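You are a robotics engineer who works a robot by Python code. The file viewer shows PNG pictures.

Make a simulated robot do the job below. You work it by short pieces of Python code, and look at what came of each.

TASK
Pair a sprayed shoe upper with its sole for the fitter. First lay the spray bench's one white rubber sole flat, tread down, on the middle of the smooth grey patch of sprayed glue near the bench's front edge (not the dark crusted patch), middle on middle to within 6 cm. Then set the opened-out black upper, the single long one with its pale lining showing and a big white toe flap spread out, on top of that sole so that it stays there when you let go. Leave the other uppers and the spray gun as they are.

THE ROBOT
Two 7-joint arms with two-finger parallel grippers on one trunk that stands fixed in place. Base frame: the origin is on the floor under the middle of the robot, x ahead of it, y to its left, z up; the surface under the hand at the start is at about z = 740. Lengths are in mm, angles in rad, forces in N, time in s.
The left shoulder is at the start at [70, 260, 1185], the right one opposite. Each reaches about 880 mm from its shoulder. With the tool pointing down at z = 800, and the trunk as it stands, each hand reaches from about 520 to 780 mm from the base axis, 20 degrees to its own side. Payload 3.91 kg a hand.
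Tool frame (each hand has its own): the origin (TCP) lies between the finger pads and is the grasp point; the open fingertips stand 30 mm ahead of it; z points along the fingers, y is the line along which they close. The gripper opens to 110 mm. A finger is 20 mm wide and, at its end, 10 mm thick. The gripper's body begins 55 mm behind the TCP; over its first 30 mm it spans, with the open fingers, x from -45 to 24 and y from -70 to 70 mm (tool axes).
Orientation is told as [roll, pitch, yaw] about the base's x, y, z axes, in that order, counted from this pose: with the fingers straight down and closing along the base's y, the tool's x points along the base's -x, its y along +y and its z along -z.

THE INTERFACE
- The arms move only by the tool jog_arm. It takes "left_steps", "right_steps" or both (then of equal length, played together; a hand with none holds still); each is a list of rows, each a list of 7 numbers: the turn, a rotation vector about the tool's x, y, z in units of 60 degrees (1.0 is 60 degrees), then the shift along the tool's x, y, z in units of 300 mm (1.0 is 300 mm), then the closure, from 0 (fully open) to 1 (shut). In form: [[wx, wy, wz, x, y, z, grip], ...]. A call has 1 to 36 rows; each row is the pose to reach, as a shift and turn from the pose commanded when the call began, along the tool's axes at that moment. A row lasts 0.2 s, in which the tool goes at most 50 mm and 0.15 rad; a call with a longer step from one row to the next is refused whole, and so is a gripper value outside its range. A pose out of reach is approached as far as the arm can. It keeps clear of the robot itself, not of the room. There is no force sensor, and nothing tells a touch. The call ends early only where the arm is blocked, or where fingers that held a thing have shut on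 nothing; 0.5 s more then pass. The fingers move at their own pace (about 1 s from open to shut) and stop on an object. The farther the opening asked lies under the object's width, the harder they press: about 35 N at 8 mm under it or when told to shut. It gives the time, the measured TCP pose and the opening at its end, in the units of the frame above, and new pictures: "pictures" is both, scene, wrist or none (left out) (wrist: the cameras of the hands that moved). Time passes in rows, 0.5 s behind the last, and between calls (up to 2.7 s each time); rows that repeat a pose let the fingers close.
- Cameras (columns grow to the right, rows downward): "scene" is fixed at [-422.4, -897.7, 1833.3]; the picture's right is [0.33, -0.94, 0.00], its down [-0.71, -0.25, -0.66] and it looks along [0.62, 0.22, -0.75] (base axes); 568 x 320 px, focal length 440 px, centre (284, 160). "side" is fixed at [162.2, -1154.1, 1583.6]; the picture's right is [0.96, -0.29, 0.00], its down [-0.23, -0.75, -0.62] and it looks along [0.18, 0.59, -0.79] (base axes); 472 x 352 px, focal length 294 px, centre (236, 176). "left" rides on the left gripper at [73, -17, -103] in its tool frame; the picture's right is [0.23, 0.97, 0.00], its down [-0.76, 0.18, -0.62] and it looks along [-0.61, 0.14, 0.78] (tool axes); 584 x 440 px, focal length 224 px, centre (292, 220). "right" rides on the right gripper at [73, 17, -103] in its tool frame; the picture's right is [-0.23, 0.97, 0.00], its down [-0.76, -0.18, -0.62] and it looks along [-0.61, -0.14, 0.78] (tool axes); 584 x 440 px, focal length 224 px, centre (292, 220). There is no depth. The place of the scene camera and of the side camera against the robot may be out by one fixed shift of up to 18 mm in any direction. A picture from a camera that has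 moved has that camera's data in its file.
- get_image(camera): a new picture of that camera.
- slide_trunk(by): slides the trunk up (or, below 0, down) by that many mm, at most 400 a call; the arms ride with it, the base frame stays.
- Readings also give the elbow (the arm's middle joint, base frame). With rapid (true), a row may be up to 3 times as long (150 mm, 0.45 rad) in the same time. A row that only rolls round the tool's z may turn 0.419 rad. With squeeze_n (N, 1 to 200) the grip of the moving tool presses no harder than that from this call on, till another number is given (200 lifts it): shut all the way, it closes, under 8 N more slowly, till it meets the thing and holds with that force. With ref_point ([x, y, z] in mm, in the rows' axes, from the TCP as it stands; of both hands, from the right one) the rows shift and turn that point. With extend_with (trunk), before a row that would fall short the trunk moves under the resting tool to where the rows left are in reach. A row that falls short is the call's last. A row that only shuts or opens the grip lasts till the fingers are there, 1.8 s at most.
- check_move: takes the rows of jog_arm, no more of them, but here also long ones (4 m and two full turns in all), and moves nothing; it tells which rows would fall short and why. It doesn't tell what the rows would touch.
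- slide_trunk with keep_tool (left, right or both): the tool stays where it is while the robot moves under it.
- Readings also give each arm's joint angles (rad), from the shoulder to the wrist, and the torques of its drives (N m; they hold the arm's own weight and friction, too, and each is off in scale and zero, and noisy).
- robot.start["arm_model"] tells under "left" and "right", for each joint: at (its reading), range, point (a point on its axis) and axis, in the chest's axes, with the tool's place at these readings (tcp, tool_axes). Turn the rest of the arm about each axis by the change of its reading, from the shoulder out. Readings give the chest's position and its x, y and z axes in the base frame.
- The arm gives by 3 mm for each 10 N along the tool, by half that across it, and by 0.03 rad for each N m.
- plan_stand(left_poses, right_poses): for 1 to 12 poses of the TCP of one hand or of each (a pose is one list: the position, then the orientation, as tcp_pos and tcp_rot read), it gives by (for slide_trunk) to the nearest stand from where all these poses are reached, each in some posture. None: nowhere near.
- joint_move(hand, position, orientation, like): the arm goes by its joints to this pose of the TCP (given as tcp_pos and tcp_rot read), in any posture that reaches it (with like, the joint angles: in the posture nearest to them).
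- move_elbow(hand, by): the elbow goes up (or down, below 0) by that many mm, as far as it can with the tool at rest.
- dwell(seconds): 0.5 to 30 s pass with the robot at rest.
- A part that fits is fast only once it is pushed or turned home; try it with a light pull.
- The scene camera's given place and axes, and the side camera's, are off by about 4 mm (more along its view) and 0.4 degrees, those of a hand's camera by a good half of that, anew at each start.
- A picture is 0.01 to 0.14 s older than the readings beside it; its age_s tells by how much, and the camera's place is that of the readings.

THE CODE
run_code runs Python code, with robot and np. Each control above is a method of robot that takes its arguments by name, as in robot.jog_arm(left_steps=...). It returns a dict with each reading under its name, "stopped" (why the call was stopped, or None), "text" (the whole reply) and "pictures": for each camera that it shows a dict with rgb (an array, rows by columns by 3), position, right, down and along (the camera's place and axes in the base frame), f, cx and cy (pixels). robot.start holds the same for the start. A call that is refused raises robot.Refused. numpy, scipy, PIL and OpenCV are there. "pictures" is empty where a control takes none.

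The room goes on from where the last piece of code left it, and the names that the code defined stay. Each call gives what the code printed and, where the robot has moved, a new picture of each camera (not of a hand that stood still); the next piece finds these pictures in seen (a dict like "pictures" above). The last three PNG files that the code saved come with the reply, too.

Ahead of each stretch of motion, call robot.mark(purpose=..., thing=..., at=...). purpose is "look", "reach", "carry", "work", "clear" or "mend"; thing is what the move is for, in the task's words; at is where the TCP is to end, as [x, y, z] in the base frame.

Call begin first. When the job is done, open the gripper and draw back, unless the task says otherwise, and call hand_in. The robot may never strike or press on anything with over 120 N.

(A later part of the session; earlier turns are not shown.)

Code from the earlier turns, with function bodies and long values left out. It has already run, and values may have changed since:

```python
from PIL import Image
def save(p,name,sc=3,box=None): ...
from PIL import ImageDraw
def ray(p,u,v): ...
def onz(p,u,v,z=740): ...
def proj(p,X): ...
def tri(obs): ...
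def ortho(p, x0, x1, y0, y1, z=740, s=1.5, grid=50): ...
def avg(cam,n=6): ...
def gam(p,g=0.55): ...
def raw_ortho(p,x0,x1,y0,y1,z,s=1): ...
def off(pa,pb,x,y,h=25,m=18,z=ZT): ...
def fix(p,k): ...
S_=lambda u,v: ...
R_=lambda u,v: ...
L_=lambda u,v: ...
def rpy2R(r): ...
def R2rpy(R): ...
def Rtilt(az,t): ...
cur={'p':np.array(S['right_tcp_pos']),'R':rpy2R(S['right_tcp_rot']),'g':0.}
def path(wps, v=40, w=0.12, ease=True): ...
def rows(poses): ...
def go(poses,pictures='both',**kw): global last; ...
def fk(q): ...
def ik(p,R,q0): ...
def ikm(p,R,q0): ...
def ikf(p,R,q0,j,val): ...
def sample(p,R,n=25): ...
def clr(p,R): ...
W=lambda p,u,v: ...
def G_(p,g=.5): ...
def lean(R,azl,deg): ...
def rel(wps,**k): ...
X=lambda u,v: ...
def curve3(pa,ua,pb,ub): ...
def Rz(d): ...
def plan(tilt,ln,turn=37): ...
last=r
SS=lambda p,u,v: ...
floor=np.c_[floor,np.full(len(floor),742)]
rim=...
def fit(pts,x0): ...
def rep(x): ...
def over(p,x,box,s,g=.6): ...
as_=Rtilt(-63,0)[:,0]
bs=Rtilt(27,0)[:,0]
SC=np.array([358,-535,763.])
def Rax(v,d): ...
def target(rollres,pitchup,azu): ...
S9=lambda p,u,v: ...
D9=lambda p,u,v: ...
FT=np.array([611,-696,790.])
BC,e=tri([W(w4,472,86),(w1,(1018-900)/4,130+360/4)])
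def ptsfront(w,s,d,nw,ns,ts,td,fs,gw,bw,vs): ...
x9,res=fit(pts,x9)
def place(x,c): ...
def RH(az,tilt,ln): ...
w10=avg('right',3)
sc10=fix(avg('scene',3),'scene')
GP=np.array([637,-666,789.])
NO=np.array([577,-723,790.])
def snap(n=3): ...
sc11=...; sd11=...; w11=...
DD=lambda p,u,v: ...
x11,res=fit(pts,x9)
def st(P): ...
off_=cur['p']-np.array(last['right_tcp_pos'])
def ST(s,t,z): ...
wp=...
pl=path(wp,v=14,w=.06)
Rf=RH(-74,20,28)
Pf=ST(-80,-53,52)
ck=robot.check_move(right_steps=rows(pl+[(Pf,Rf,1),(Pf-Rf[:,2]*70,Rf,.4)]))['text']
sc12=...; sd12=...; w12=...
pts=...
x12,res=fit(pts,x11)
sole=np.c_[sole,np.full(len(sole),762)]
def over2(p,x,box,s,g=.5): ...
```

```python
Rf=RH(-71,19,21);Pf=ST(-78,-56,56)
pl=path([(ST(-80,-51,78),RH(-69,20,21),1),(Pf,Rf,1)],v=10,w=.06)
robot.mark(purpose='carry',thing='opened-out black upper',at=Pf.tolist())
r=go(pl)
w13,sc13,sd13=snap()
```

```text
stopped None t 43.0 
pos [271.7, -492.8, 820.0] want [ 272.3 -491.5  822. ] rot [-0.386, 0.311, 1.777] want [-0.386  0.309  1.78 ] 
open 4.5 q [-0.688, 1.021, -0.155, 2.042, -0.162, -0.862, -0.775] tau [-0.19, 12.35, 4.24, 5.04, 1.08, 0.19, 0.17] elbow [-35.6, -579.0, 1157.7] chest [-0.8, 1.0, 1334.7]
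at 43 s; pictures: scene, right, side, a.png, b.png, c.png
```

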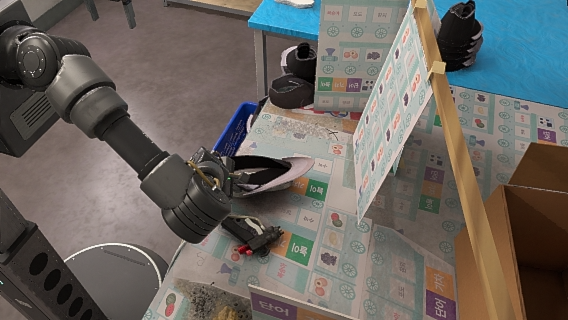

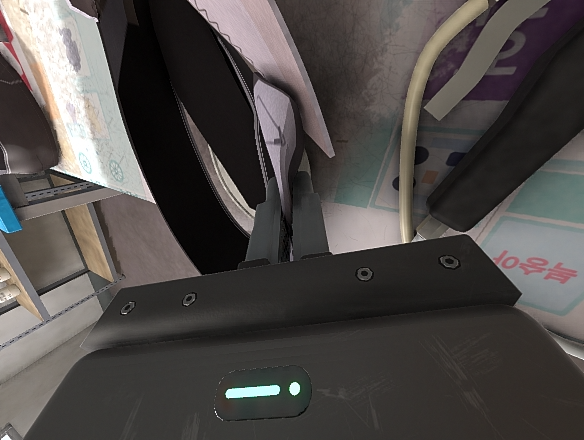

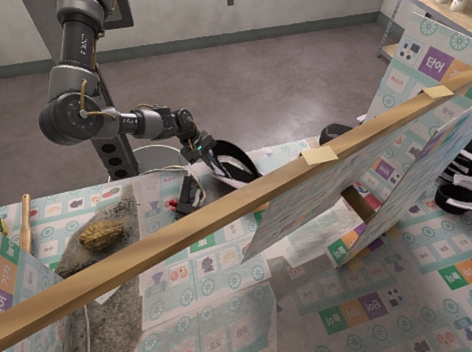

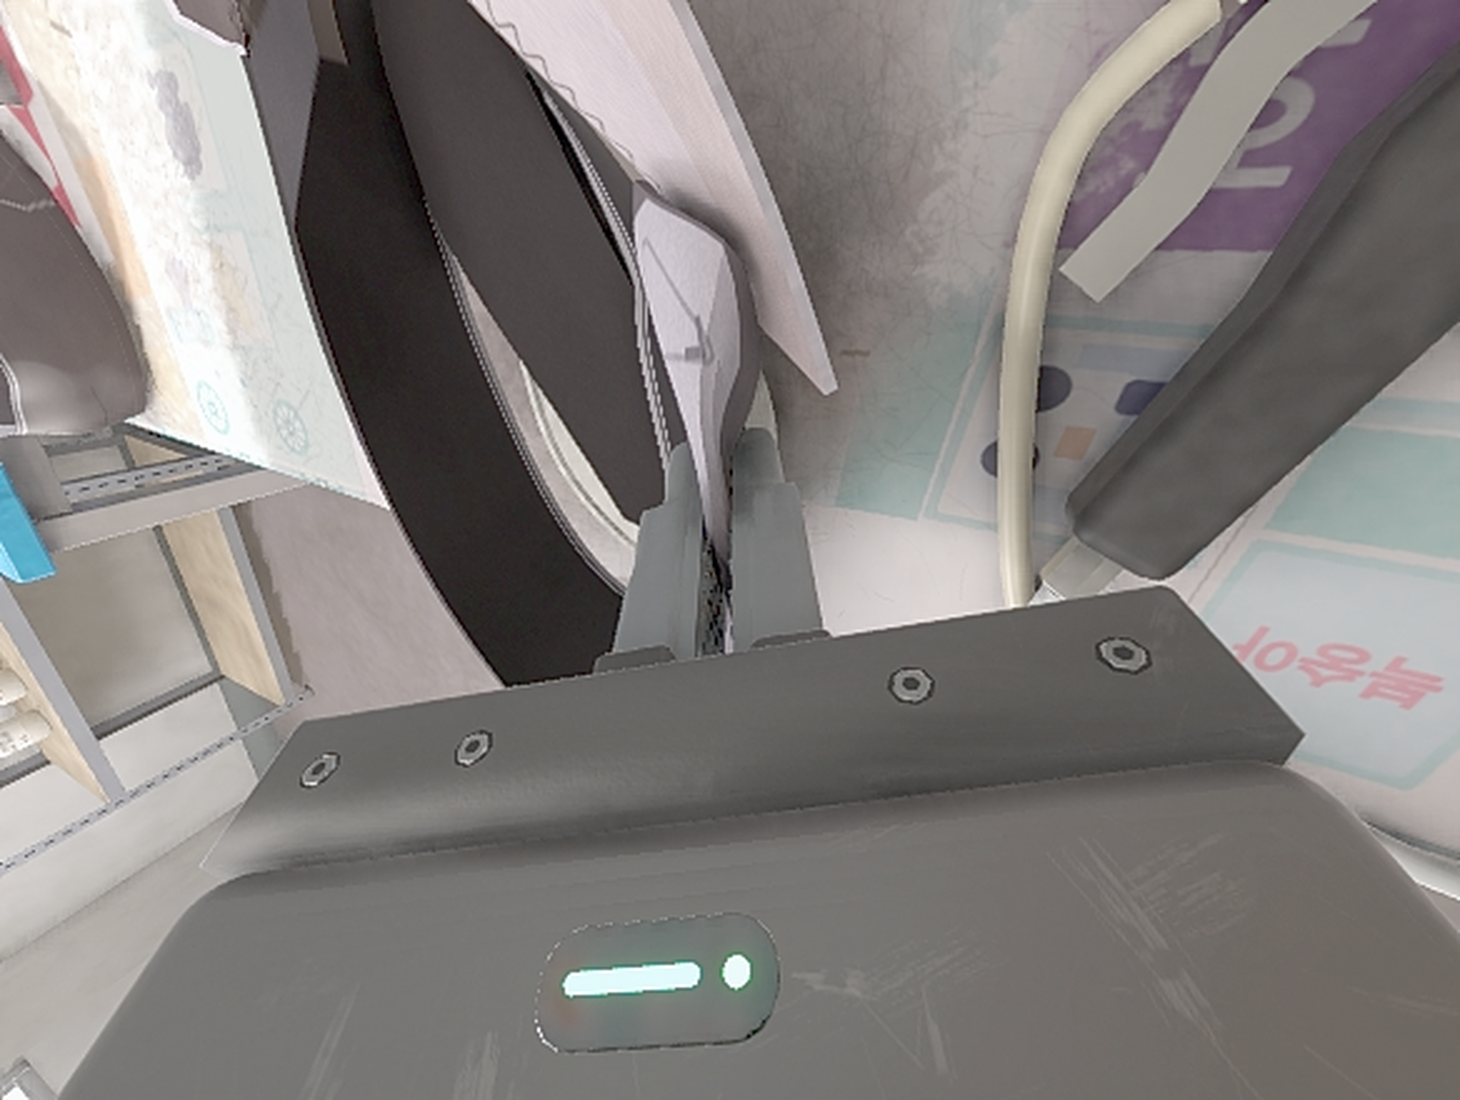

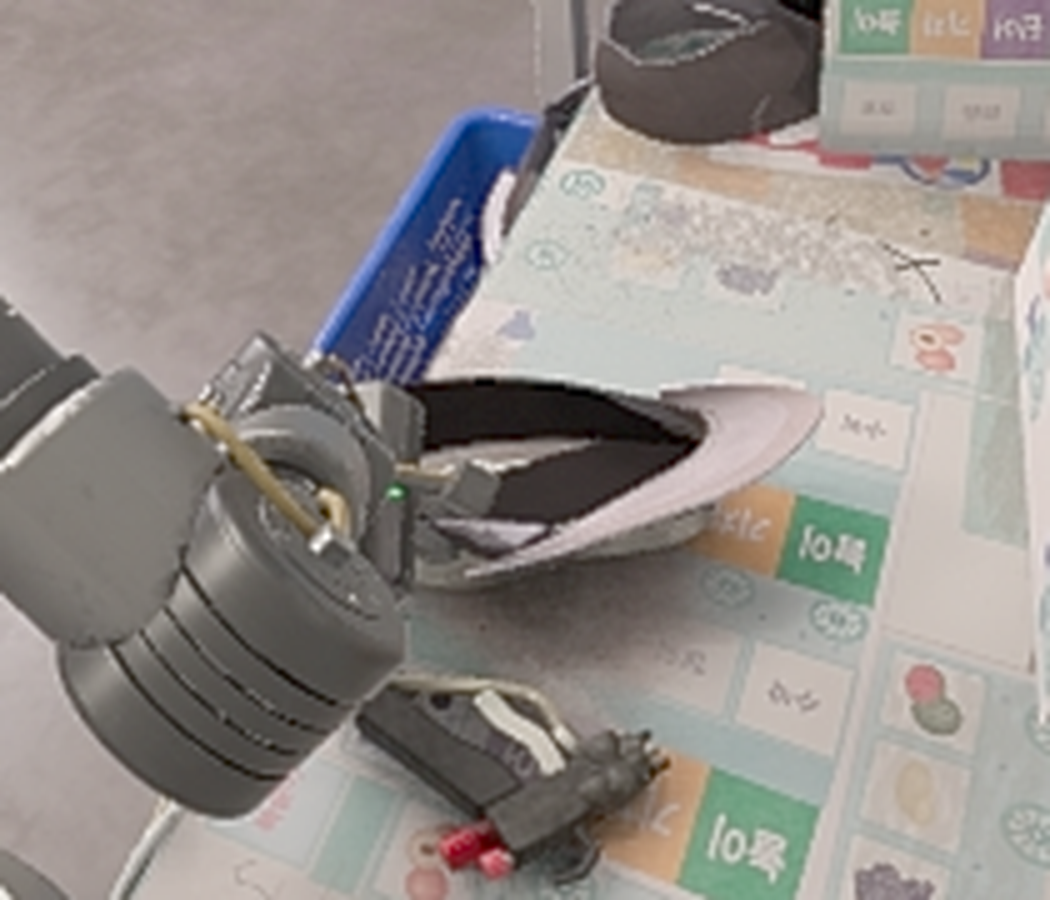

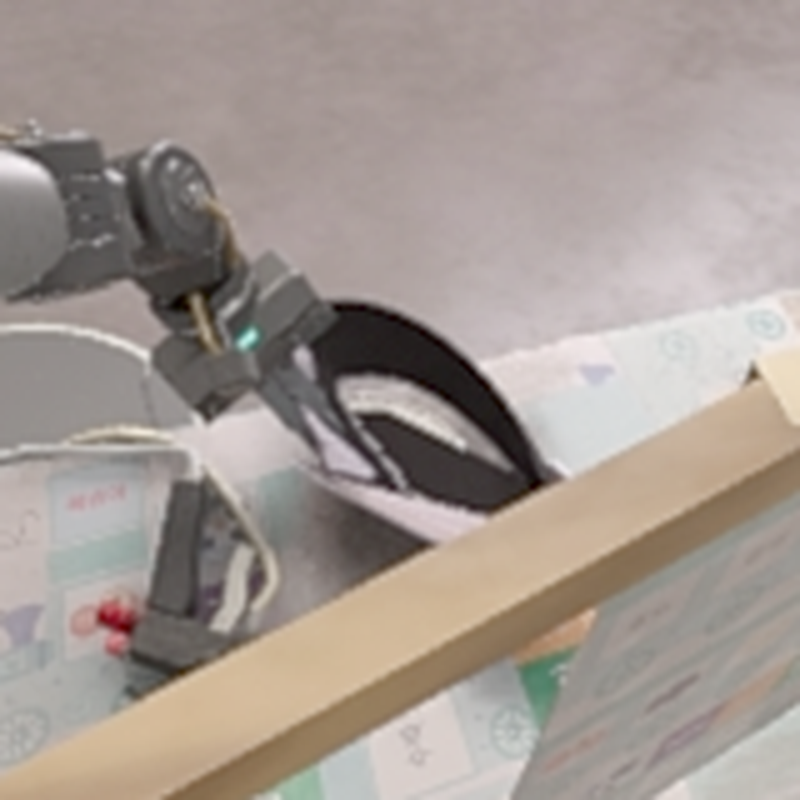

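```python
print('near tip',tri([W(w13,828,393),DD(sd13,297,467),S9(sc13,465,573)]))
print('far tip',tri([W(w13,245,52),S9(sc13,662,397),DD(sd13,537,462)]))
pts=[((526,-545,793),W(w13,828,393)),((526,-545,793),S9(sc13,465,573)),((526,-545,793),DD(sd13,297,467)),((548,-787,798),S9(sc13,822,402)),(FT,W(w13,245,52)),(FT,S9(sc13,662,397)),(GP,W(w13,298,225)),(BC,W(w13,345,63)),(NO,S9(sc13,708,425)),((626,-450,797),DD(sd13,305,305))]
x13,res=fit(pts,x11);print(res);rep(x13)
print(st(place(x13,floor)));print('COM',st(place(x13,np.array([595,-610,775.]))))
print('far bottom edge');curve3(w13,np.array([(432,225),(465,320),(505,430),(550,520),(600,578)])/2.5,sd13,[DD(0,*u)[1:] for u in [(338,385),(360,374),(400,376),(445,400),(485,437),(517,472)]])
print('near bottom edge');curve3(w13,np.array([(640,320),(655,400),(668,470)])/2.5,sd13,[DD(0,*u)[1:] for u in [(340,400),(365,430),(390,460),(408,490)]])
Image.fromarray(over2(w13,x13,(60,0,400,280),3,.45)).save('a.png')
Image.fromarray(np.hstack([over2(sc13,x13,(210,115,330,235),7,.5),over2(sd13,x13,(165,105,285,225),7,.5)])).save('b.png')
def top(w,z=764):
    im=ortho(G_(w,.45),240,460,-660,-390,z=z,s=3.5,grid=20);d=ImageDraw.Draw(im);d.line([((k[0]-240)*3.5,(-390-k[1])*3.5) for k in sole],fill='cyan');return np.array(im)
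Image.fromarray(np.hstack([top(w13),top(sd13)])).save('c.png')
```

```text
near tip (array([ 262.9, -523.5,  800.1]), [4.0, 2.2, 3.6])
far tip (array([ 417.2, -585.8,  816.6]), [4.6, 7.4, 3.9])
[ 7.8  6.3  8.  10.6  1.7  5.2  2.4  2.3  4.5 14.5]
centre [ 380. -510.  750.] az -63.2 toe up 5.0 far side up 3.7
[[ 328. -407.  742.]
 [ 406. -476.  753.]
 [ 436. -610.  763.]
 [ 350. -530.  750.]]
[[-127.   31.  -21.]
 [-116.   51.  -19.]
 [ -80.   63.  -15.]
 [ -31.   69.  -10.]
 [  30.   69.   -5.]
 [  77.   57.   -1.]
 [ 102.   36.   -0.]
 [  93.   14.   -3.]
 [  52.   -1.   -7.]
 [  -8.   -5.  -13.]
 [ -59.   -2.  -17.]
 [ -95.    1.  -20.]
 [-117.   13.  -21.]
 [-127.   31.  -21.]]
COM [[-3. 11. 22.]]
far bottom edge
   [ 410. -548.  774.] 0.0
   [ 402. -519.  772.] 0.0
   [ 388. -482.  772.] 0.1
   [ 368. -451.  774.] 0.0
   [ 327. -449.  798.] 0.9
near bottom edge
   [ 335. -526.  763.] 0.0
   [ 331. -500.  759.] 0.0
   [ 322. -479.  764.] 0.0
at 43 s; pictures: a.png, b.png, c.png
```

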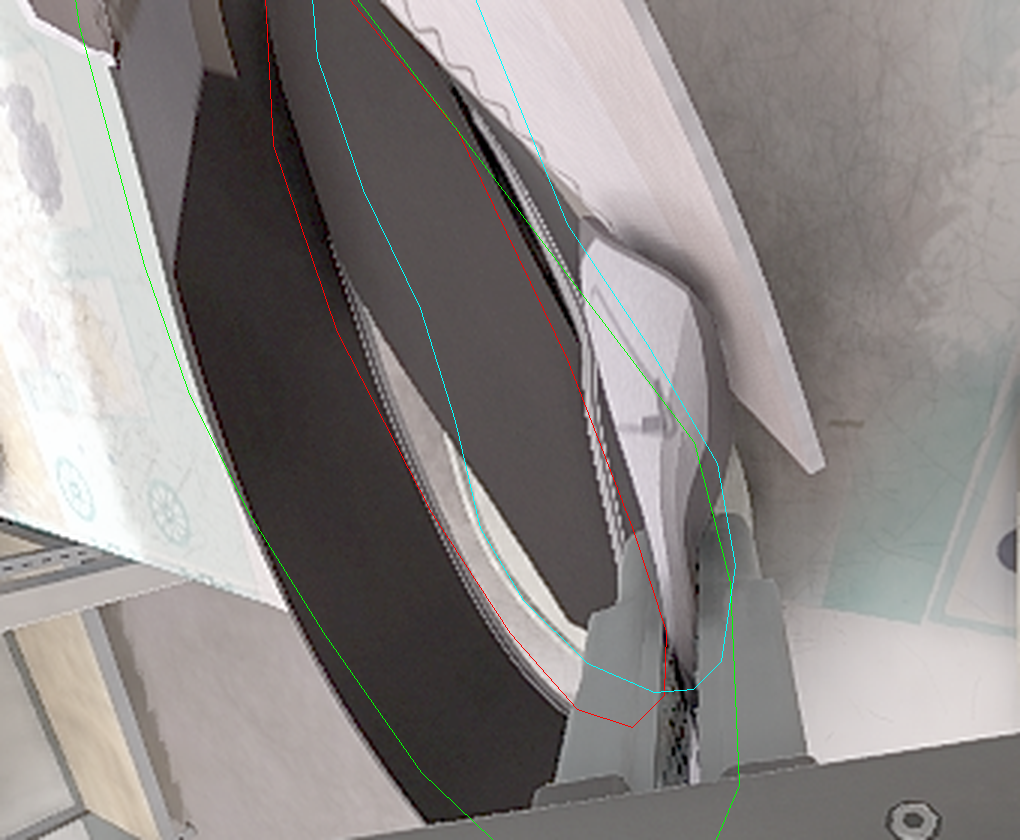

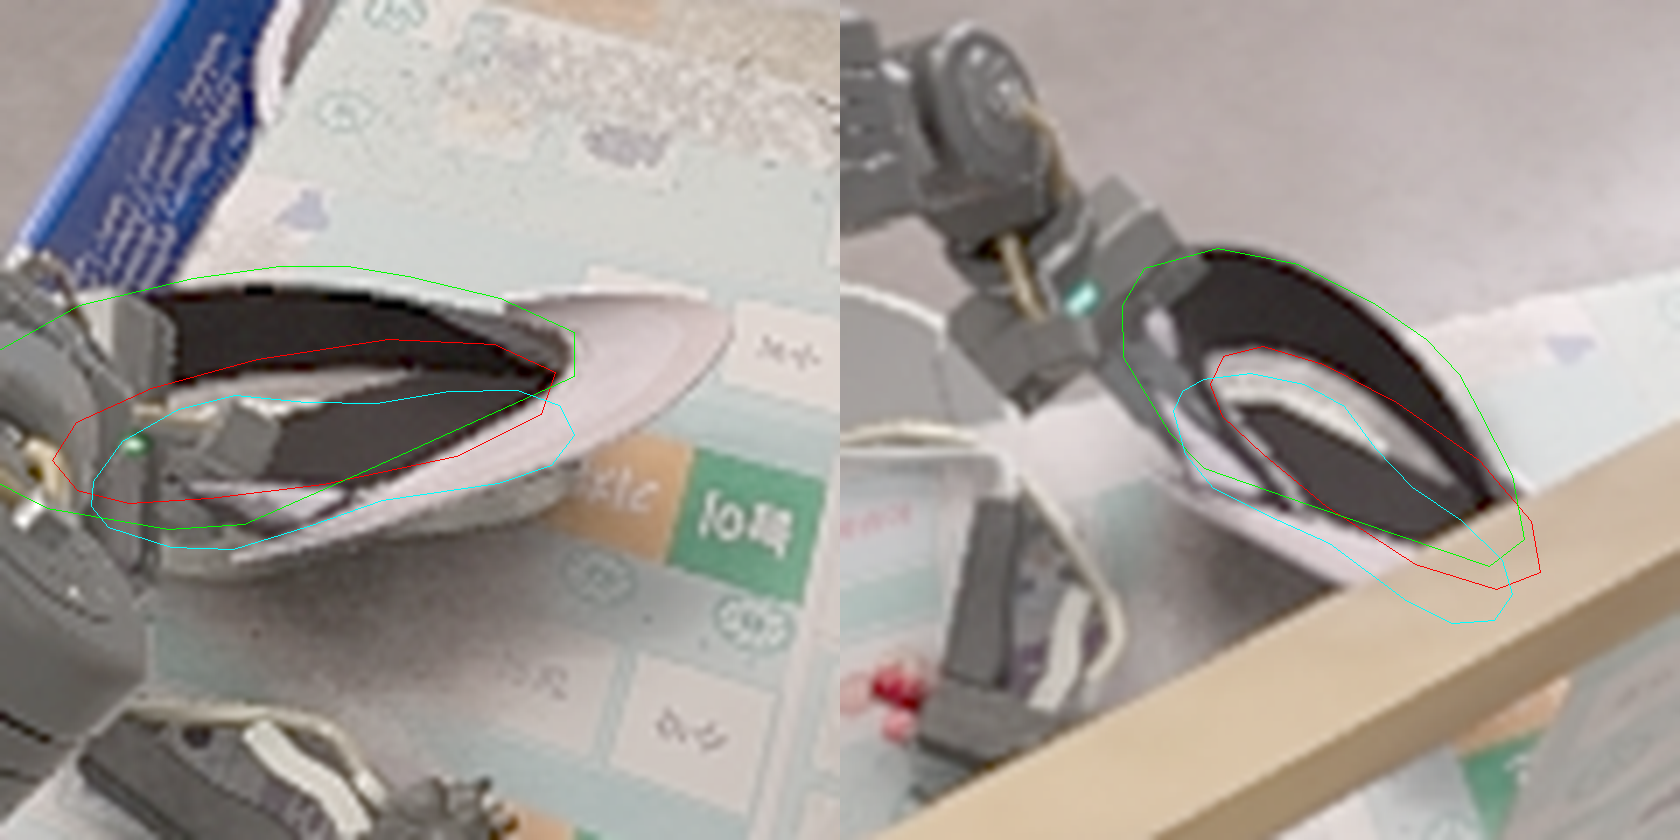

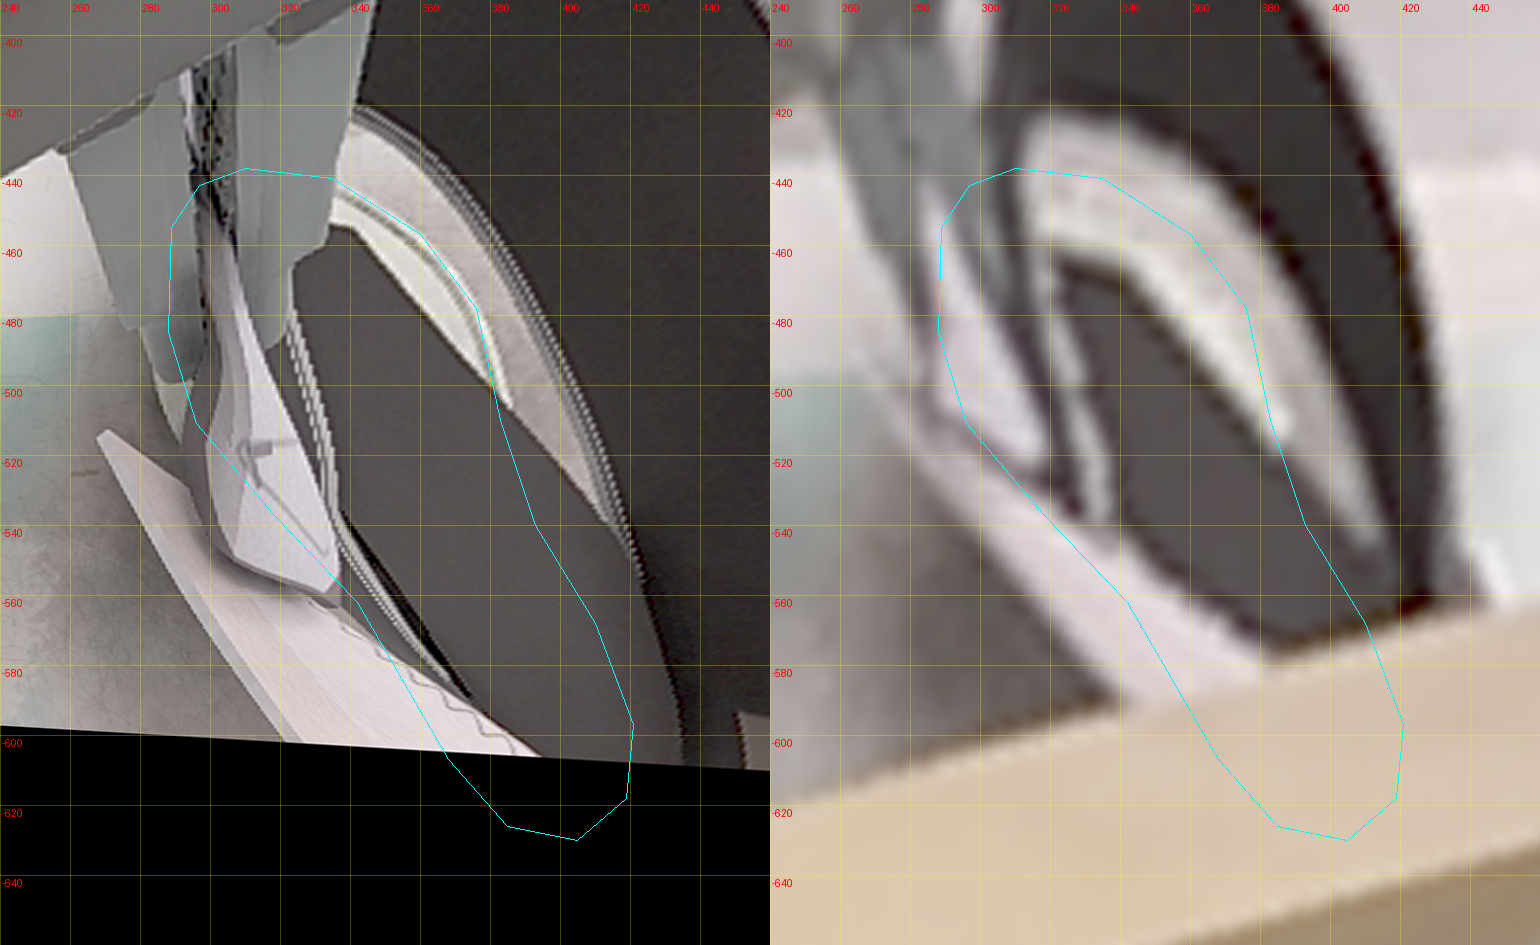

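```python
Rf=RH(-71,19,15);Pf=ST(-74,-67,57)
pl=path([(ST(-76,-63,61),RH(-71,19,17),1),(Pf,Rf,1)],v=7,w=.05)
robot.mark(purpose='carry',thing='opened-out black upper',at=Pf.tolist())
r=go(pl)
w14,sc14,sd14=snap()
Image.fromarray(np.hstack([top(w14),top(sd14)])).save('c.png')
```

```text
stopped None t 44.4 
pos [263.9, -501.5, 820.7] want [ 264.3 -500.1  823. ] rot [-0.28, 0.323, 1.807] want [-0.276  0.32   1.814] 
open 4.5 q [-0.639, 1.07, -0.166, 2.047, -0.365, -0.93, -0.613] tau [0.33, 13.8, 4.13, 4.52, 0.81, -0.26, 0.22] elbow [-18.1, -588.9, 1163.8] chest [-1.1, 1.1, 1334.7]
at 44 s; pictures: scene, right, side, a.png, b.png, c.png
```

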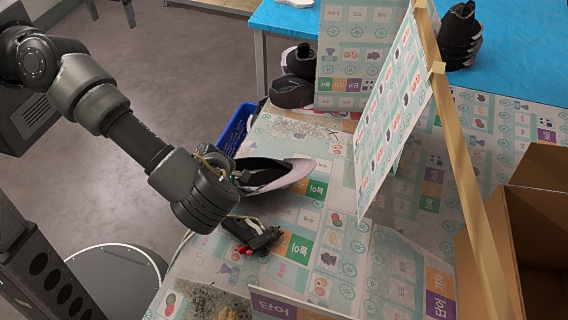

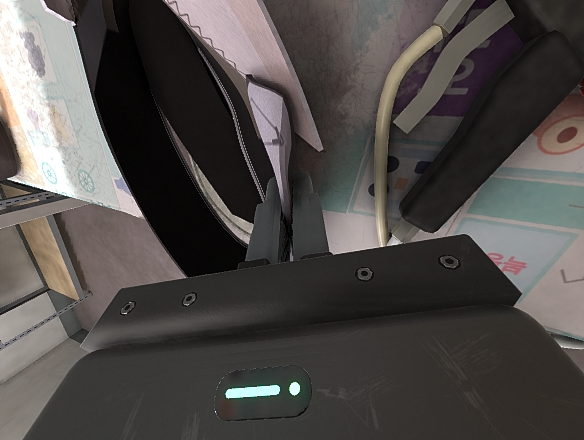

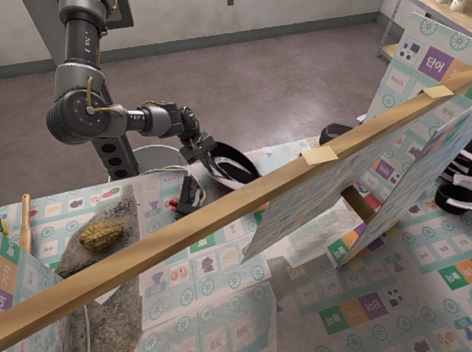

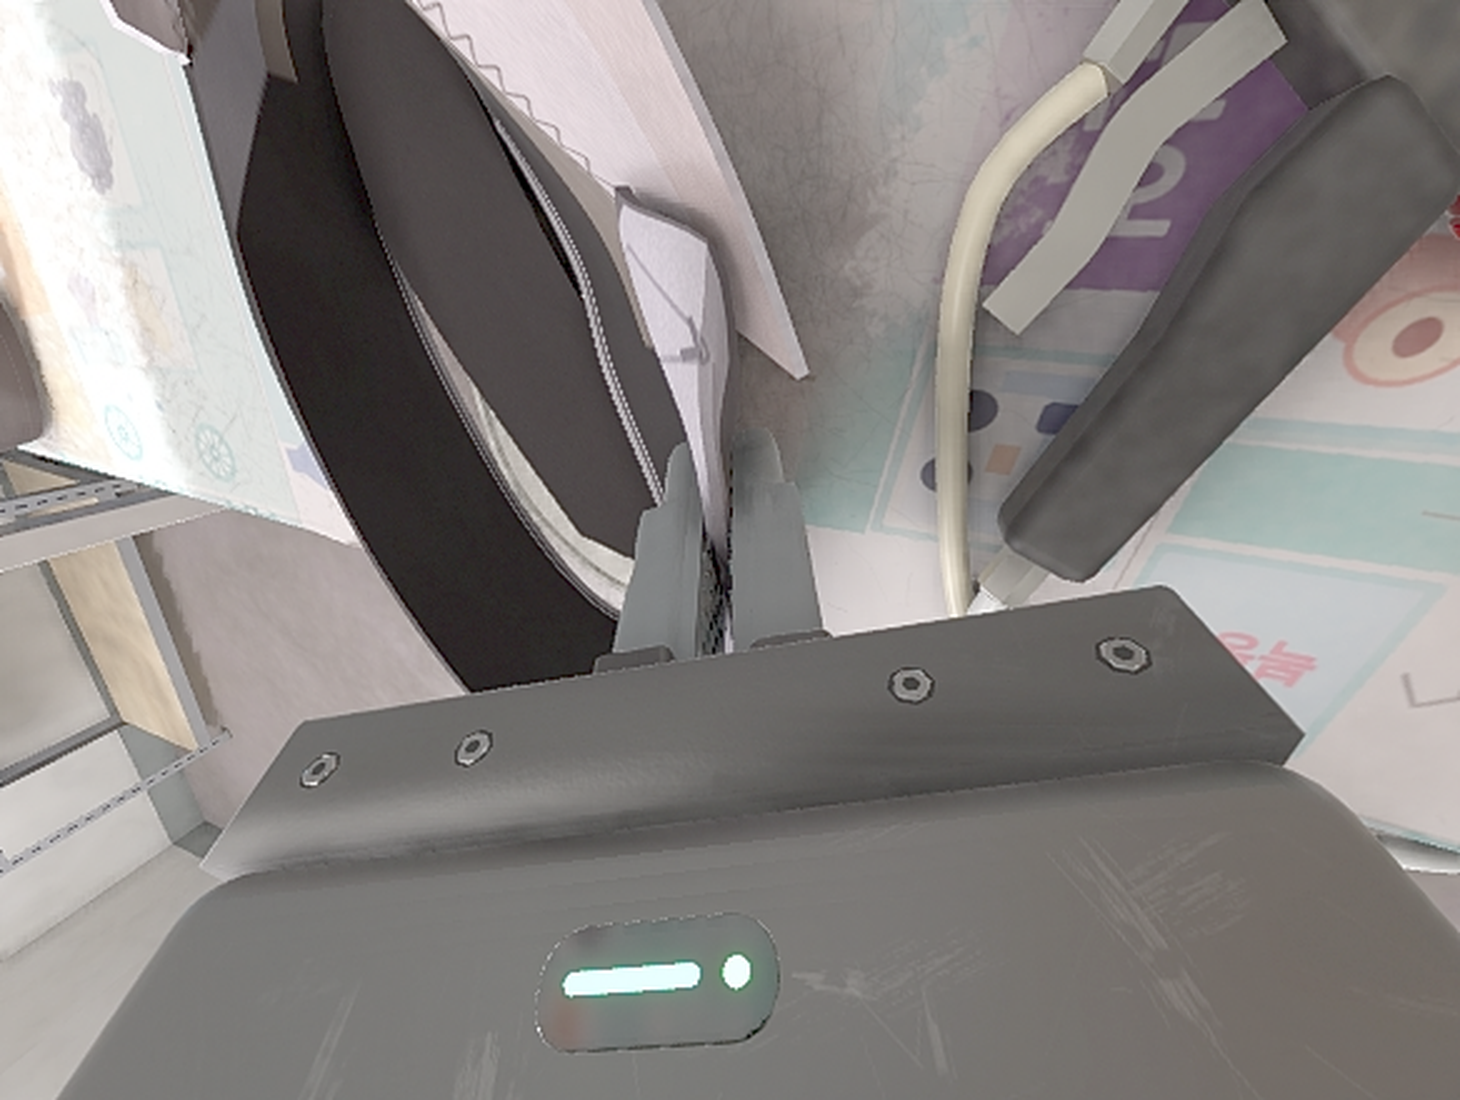

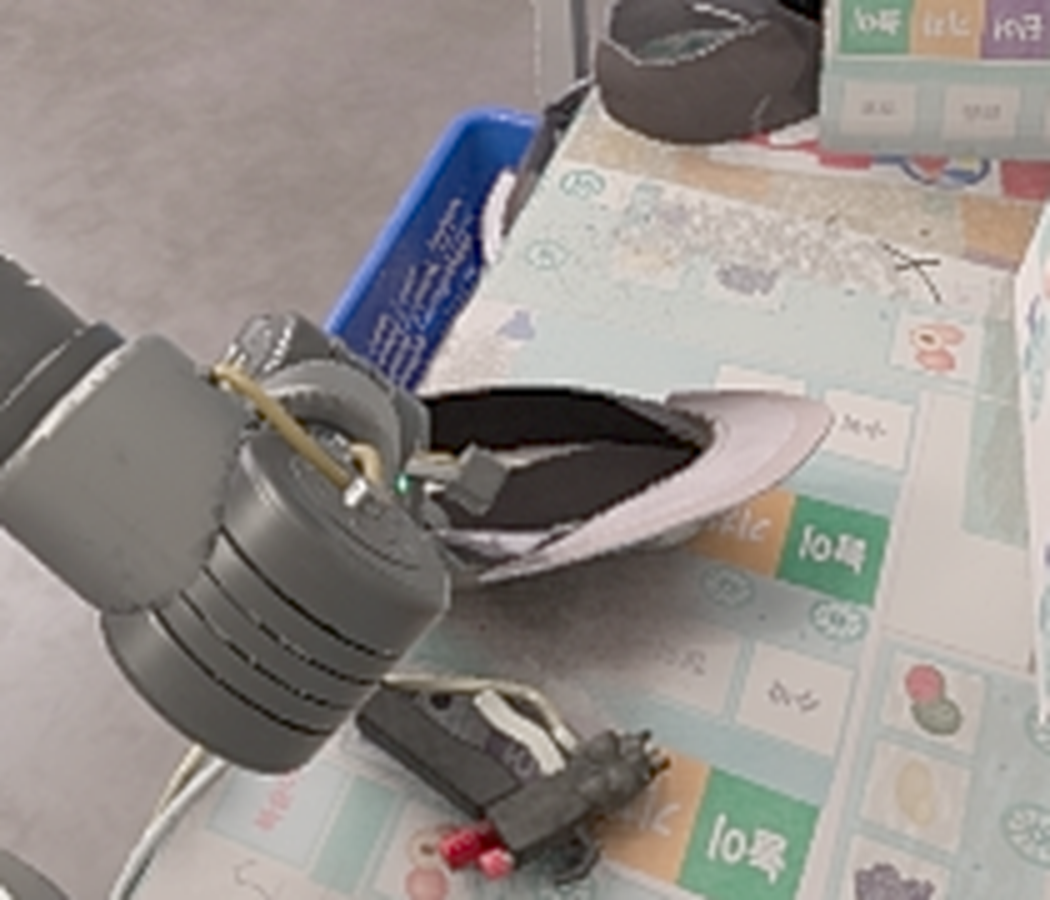

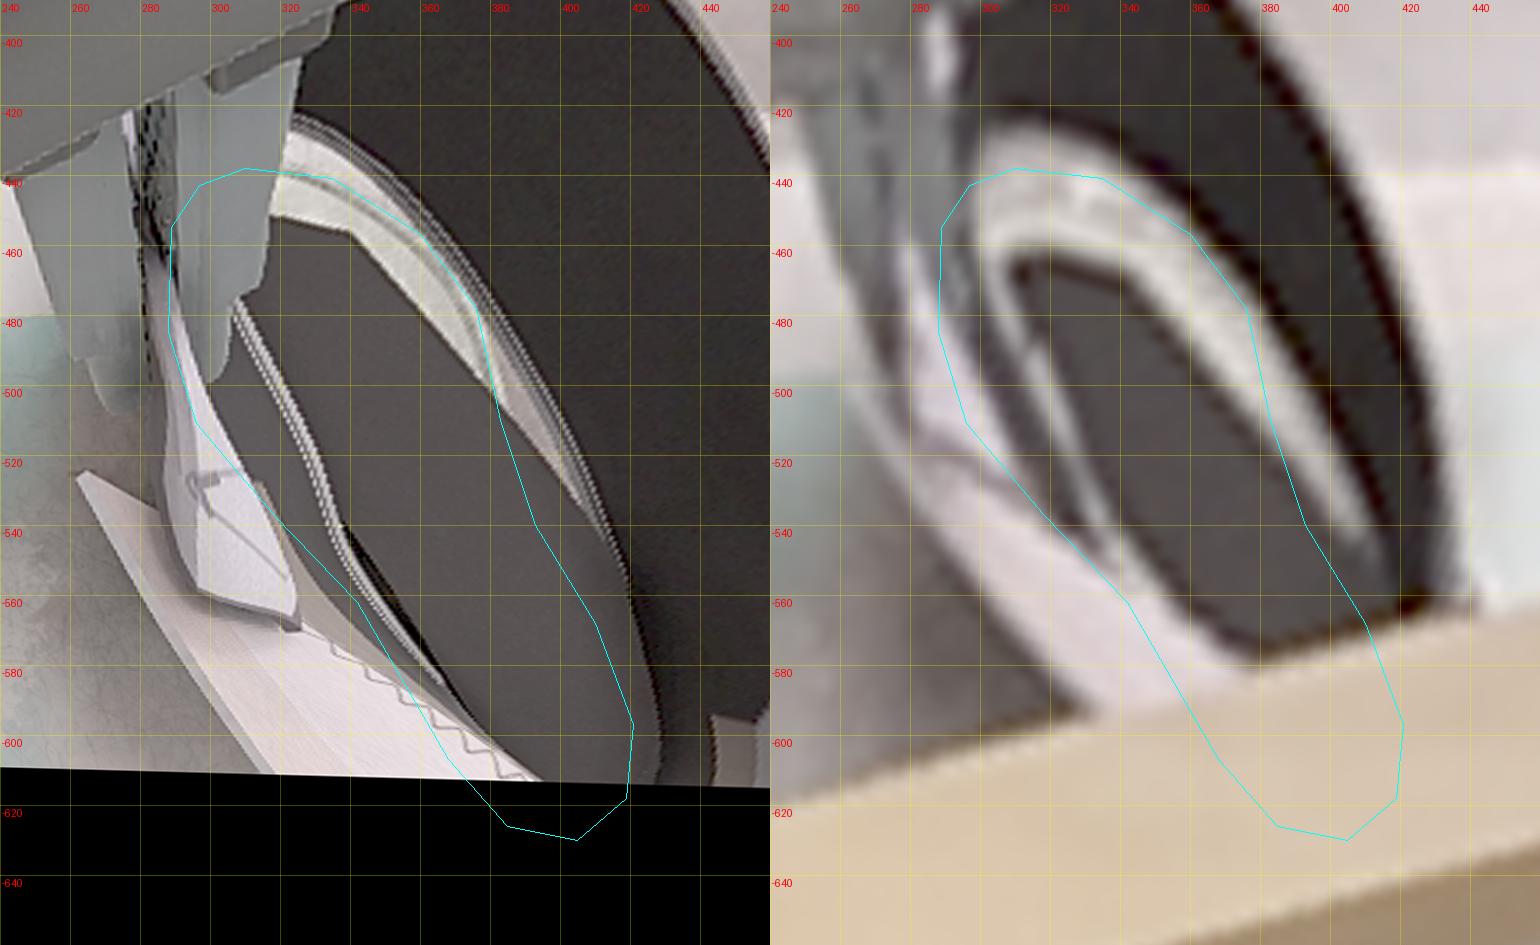

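```python
p0=cur['p'].copy();lat=Rtilt(-71+90,0)[:,0]
pl=[(p0+[0,0,-2],Rf,.88),(p0+lat*3+[0,0,-2],Rf,.7),(p0+lat*9+[0,0,-1],Rf,.52),(p0+lat*16+[0,0,1],Rf,.34),(p0+lat*22+[0,0,4],Rf,.18)]
robot.mark(purpose='clear',thing='opened-out black upper',at=pl[-1][0].tolist())
r=go(pl)
w15,sc15,sd15=snap()
```

```text
stopped None t 45.8 
pos [284.9, -493.1, 826.5] want [ 285.1 -492.9  827. ] rot [-0.28, 0.321, 1.81] want [-0.276  0.32   1.814] 
open 90.3 q [-0.536, 1.059, -0.182, 2.044, -0.499, -0.958, -0.529] tau [1.21, 14.96, 4.27, 5.25, 0.77, -0.1, 0.16] elbow [1.1, -586.7, 1155.2] chest [-0.9, 1.1, 1334.7]
at 46 s; pictures: scene, right, side, a.png, b.png, c.png
```

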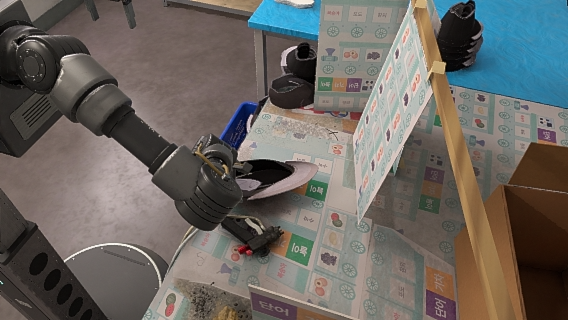

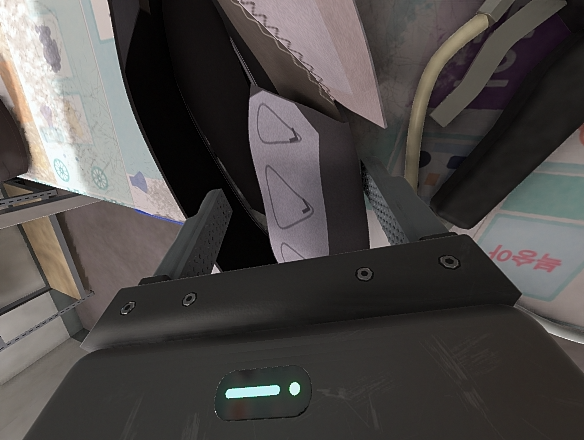

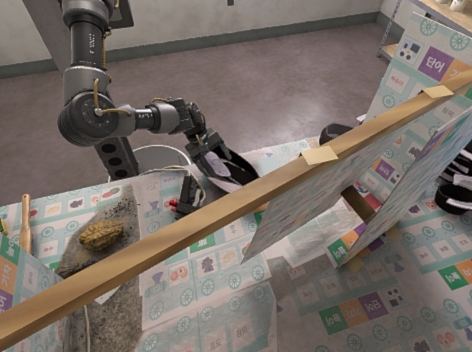

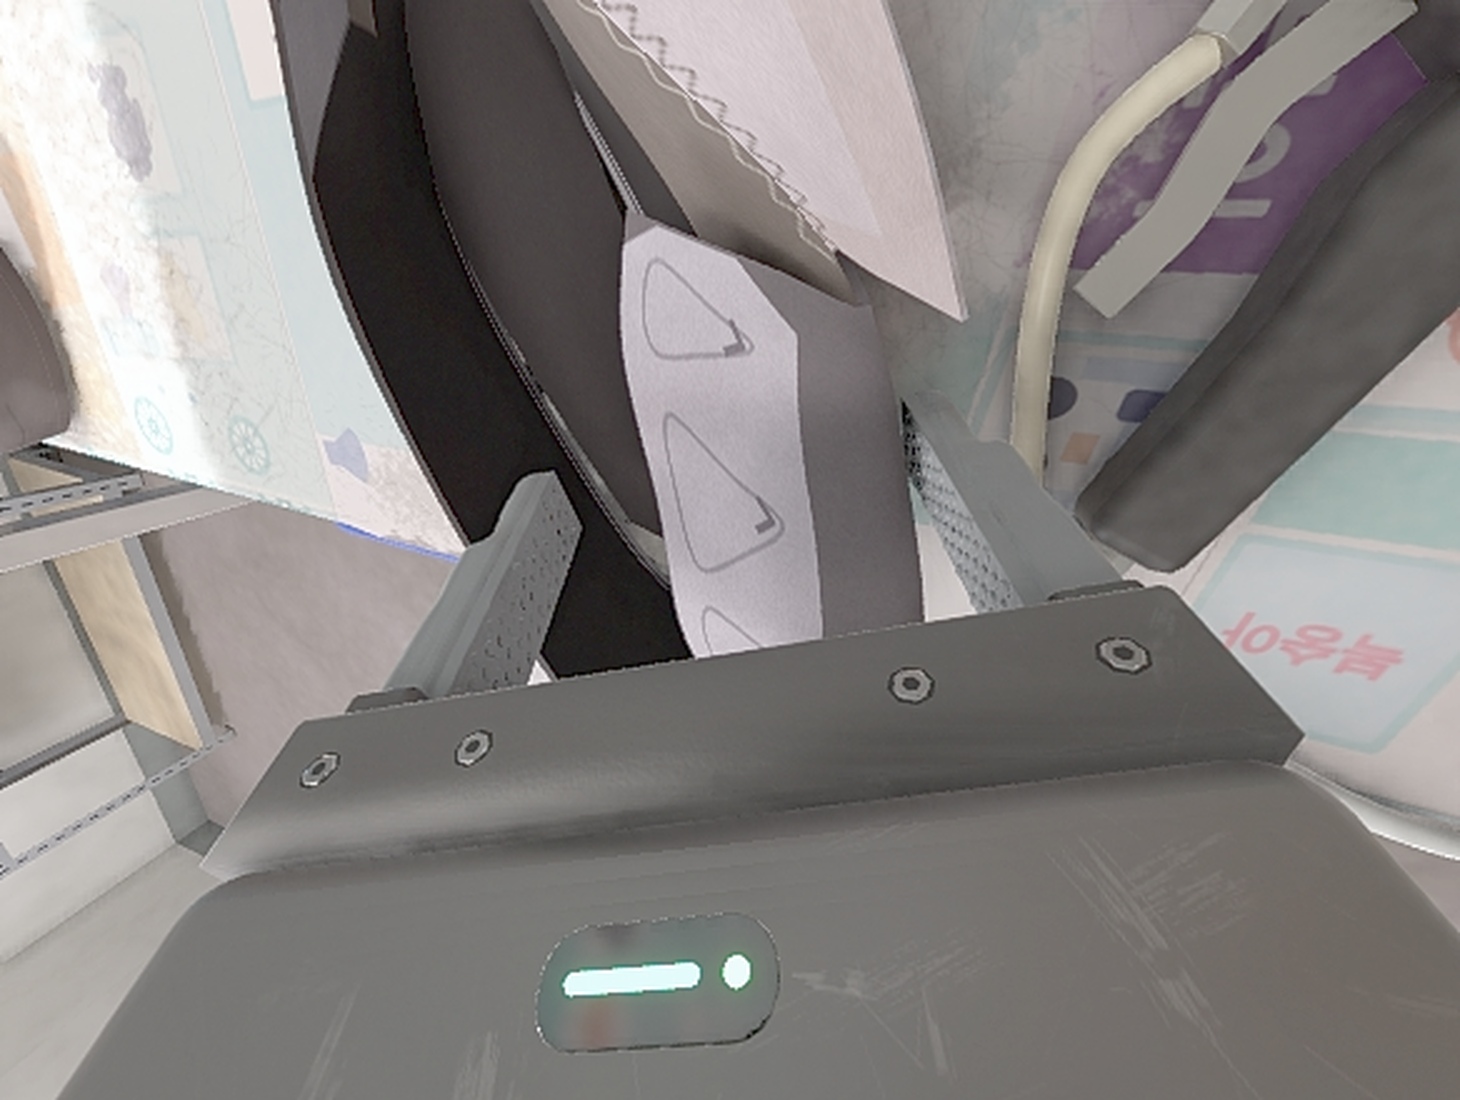

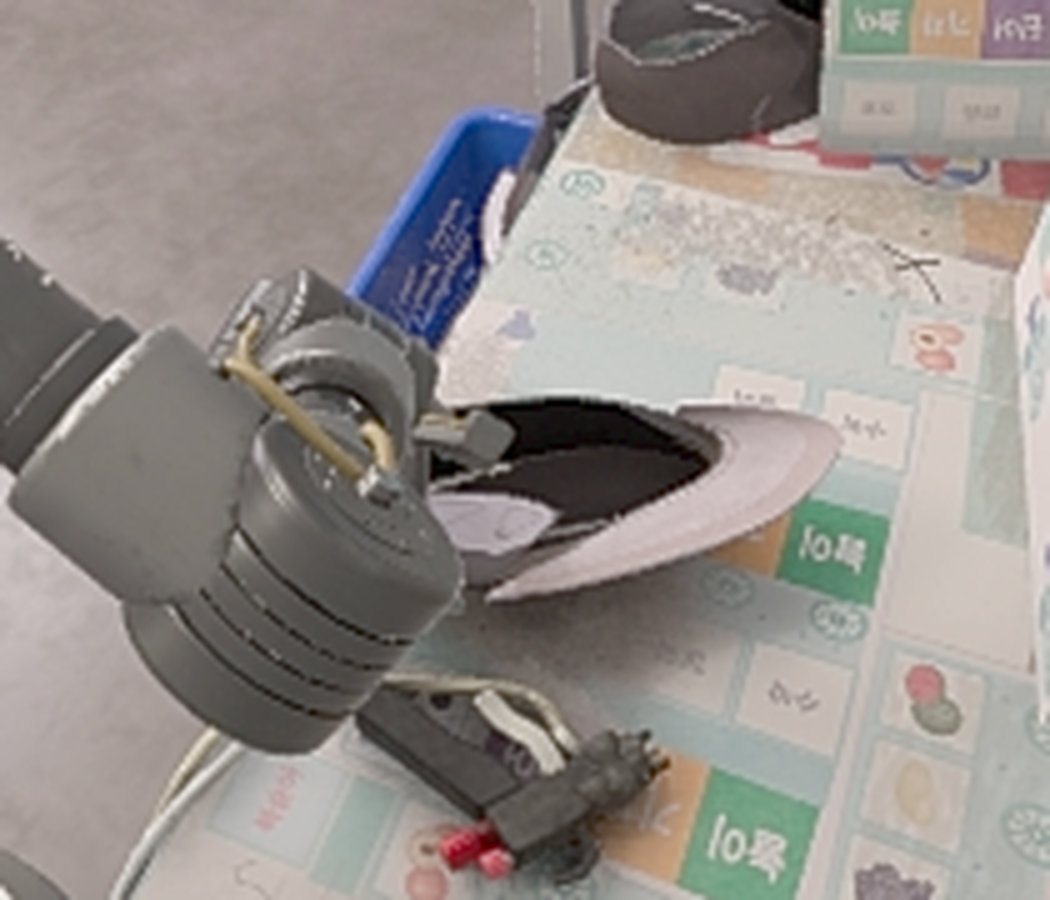

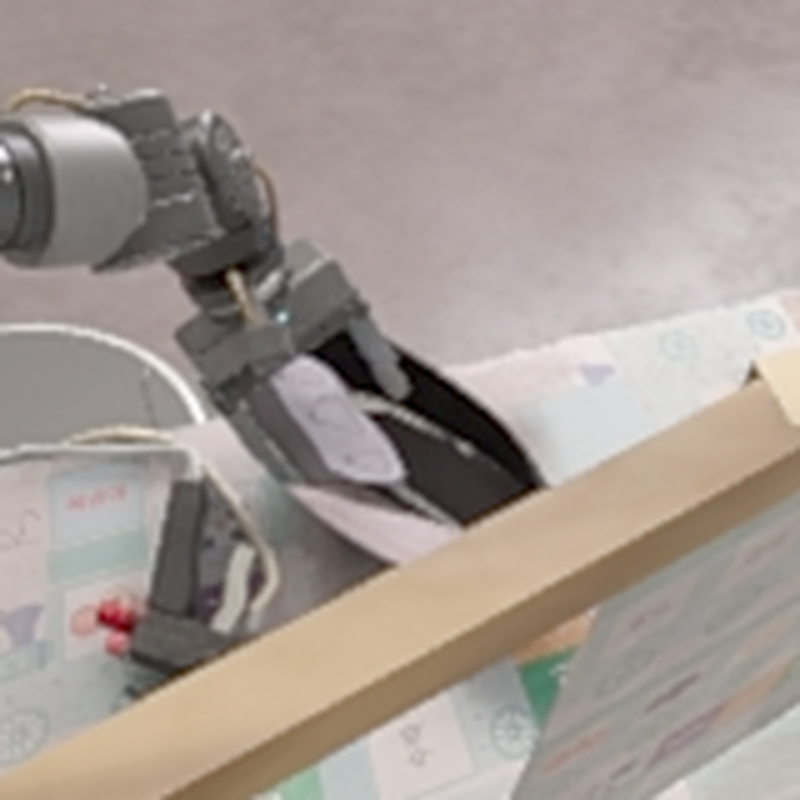

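```python
w15,sc15,sd15=snap()
print('near tip',tri([W(w15,962,321),DD(sd15,290,486),S9(sc15,486,598)]))
print('dot1',tri([W(w15,738,347),DD(sd15,345,465),S9(sc15,503,538)]))
print('dot2',tri([W(w15,770,522),DD(sd15,312,423)]))
print('lining tip',tri([W(w15,632,220),DD(sd15,403,475),S9(sc15,560,515)]))
pts=[((526,-545,793),W(w15,962,321)),((526,-545,793),S9(sc15,486,598)),((526,-545,793),DD(sd15,290,486)),((548,-787,798),S9(sc15,845,435)),(FT,S9(sc15,678,410)),(GP,W(w15,315,180)),(BC,W(w15,376,37)),(NO,S9(sc15,722,450)),((568,-569,786.5),W(w15,738,347)),((584,-532,793),W(w15,770,522)),((557,-563,786.5),W(w15,797,333))]
x15,res=fit(pts,x13);print(res);rep(x15)
print(st(place(x15,floor)));print('COM',st(place(x15,np.array([595,-610,775.]))))
print('far bottom edge');curve3(w15,np.array([(500,330),(545,420),(590,495),(640,560)])/2.5,sd15,[DD(0,*u)[1:] for u in [(350,393),(380,403),(425,425),(468,448),(500,475)]])
print('far rim');curve3(w15,np.array([(315,225),(350,330),(400,440),(450,525)])/2.5,sd15,[DD(0,*u)[1:] for u in [(390,340),(430,362),(470,398),(510,445),(542,485)]])
Image.fromarray(over2(w15,x15,(100,0,440,280),3,.45)).save('a.png')
Image.fromarray(np.hstack([over2(sc15,x15,(210,115,330,235),7,.5),over2(sd15,x15,(165,105,285,225),7,.5)])).save('b.png')
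Image.fromarray(np.hstack([top(w15),top(sd15)])).save('c.png')
```

```text
near tip (array([ 250.1, -542.5,  803.9]), [5.4, 3.2, 2.6])
dot1 (array([ 295.9, -532.1,  798.7]), [4.2, 2.0, 4.5])
dot2 (array([ 283.9, -479.1,  786.2]), [0.3, 0.3])
lining tip (array([ 328.3, -555.7,  796.5]), [2.6, 3.6, 4.7])
[3.4 4.4 5.2 3.2 9.  0.8 1.6 5.  3.  5.6 3.1]
centre [ 355. -521.  759.] az -57.8 toe up -0.5 far side up 5.0
[[ 294. -424.  762.]
 [ 378. -485.  765.]
 [ 421. -616.  761.]
 [ 328. -544.  758.]]
[[-128.   -6.   -1.]
 [-118.   14.    1.]
 [ -84.   29.    2.]
 [ -35.   40.    2.]
 [  25.   46.    1.]
 [  74.   38.   -0.]
 [ 101.   19.   -2.]
 [  94.   -3.   -4.]
 [  54.  -22.   -5.]
 [  -6.  -31.   -5.]
 [ -57.  -33.   -4.]
 [ -93.  -33.   -3.]
 [-116.  -24.   -2.]
 [-128.   -6.   -1.]]
COM [[  0. -16.  30.]]
far bottom edge
   [ 345. -527.  824.] 0.2
   [ 334. -508.  824.] 1.1
   [ 339. -480.  797.] 1.7
   [ 352. -426.  735.] 1.7
far rim
   [ 397. -545.  824.] 0.7
   [ 391. -522.  824.] 1.0
   [ 381. -495.  824.] 0.6
   [ 367. -473.  824.] 0.2
at 46 s; pictures: a.png, b.png, c.png
```

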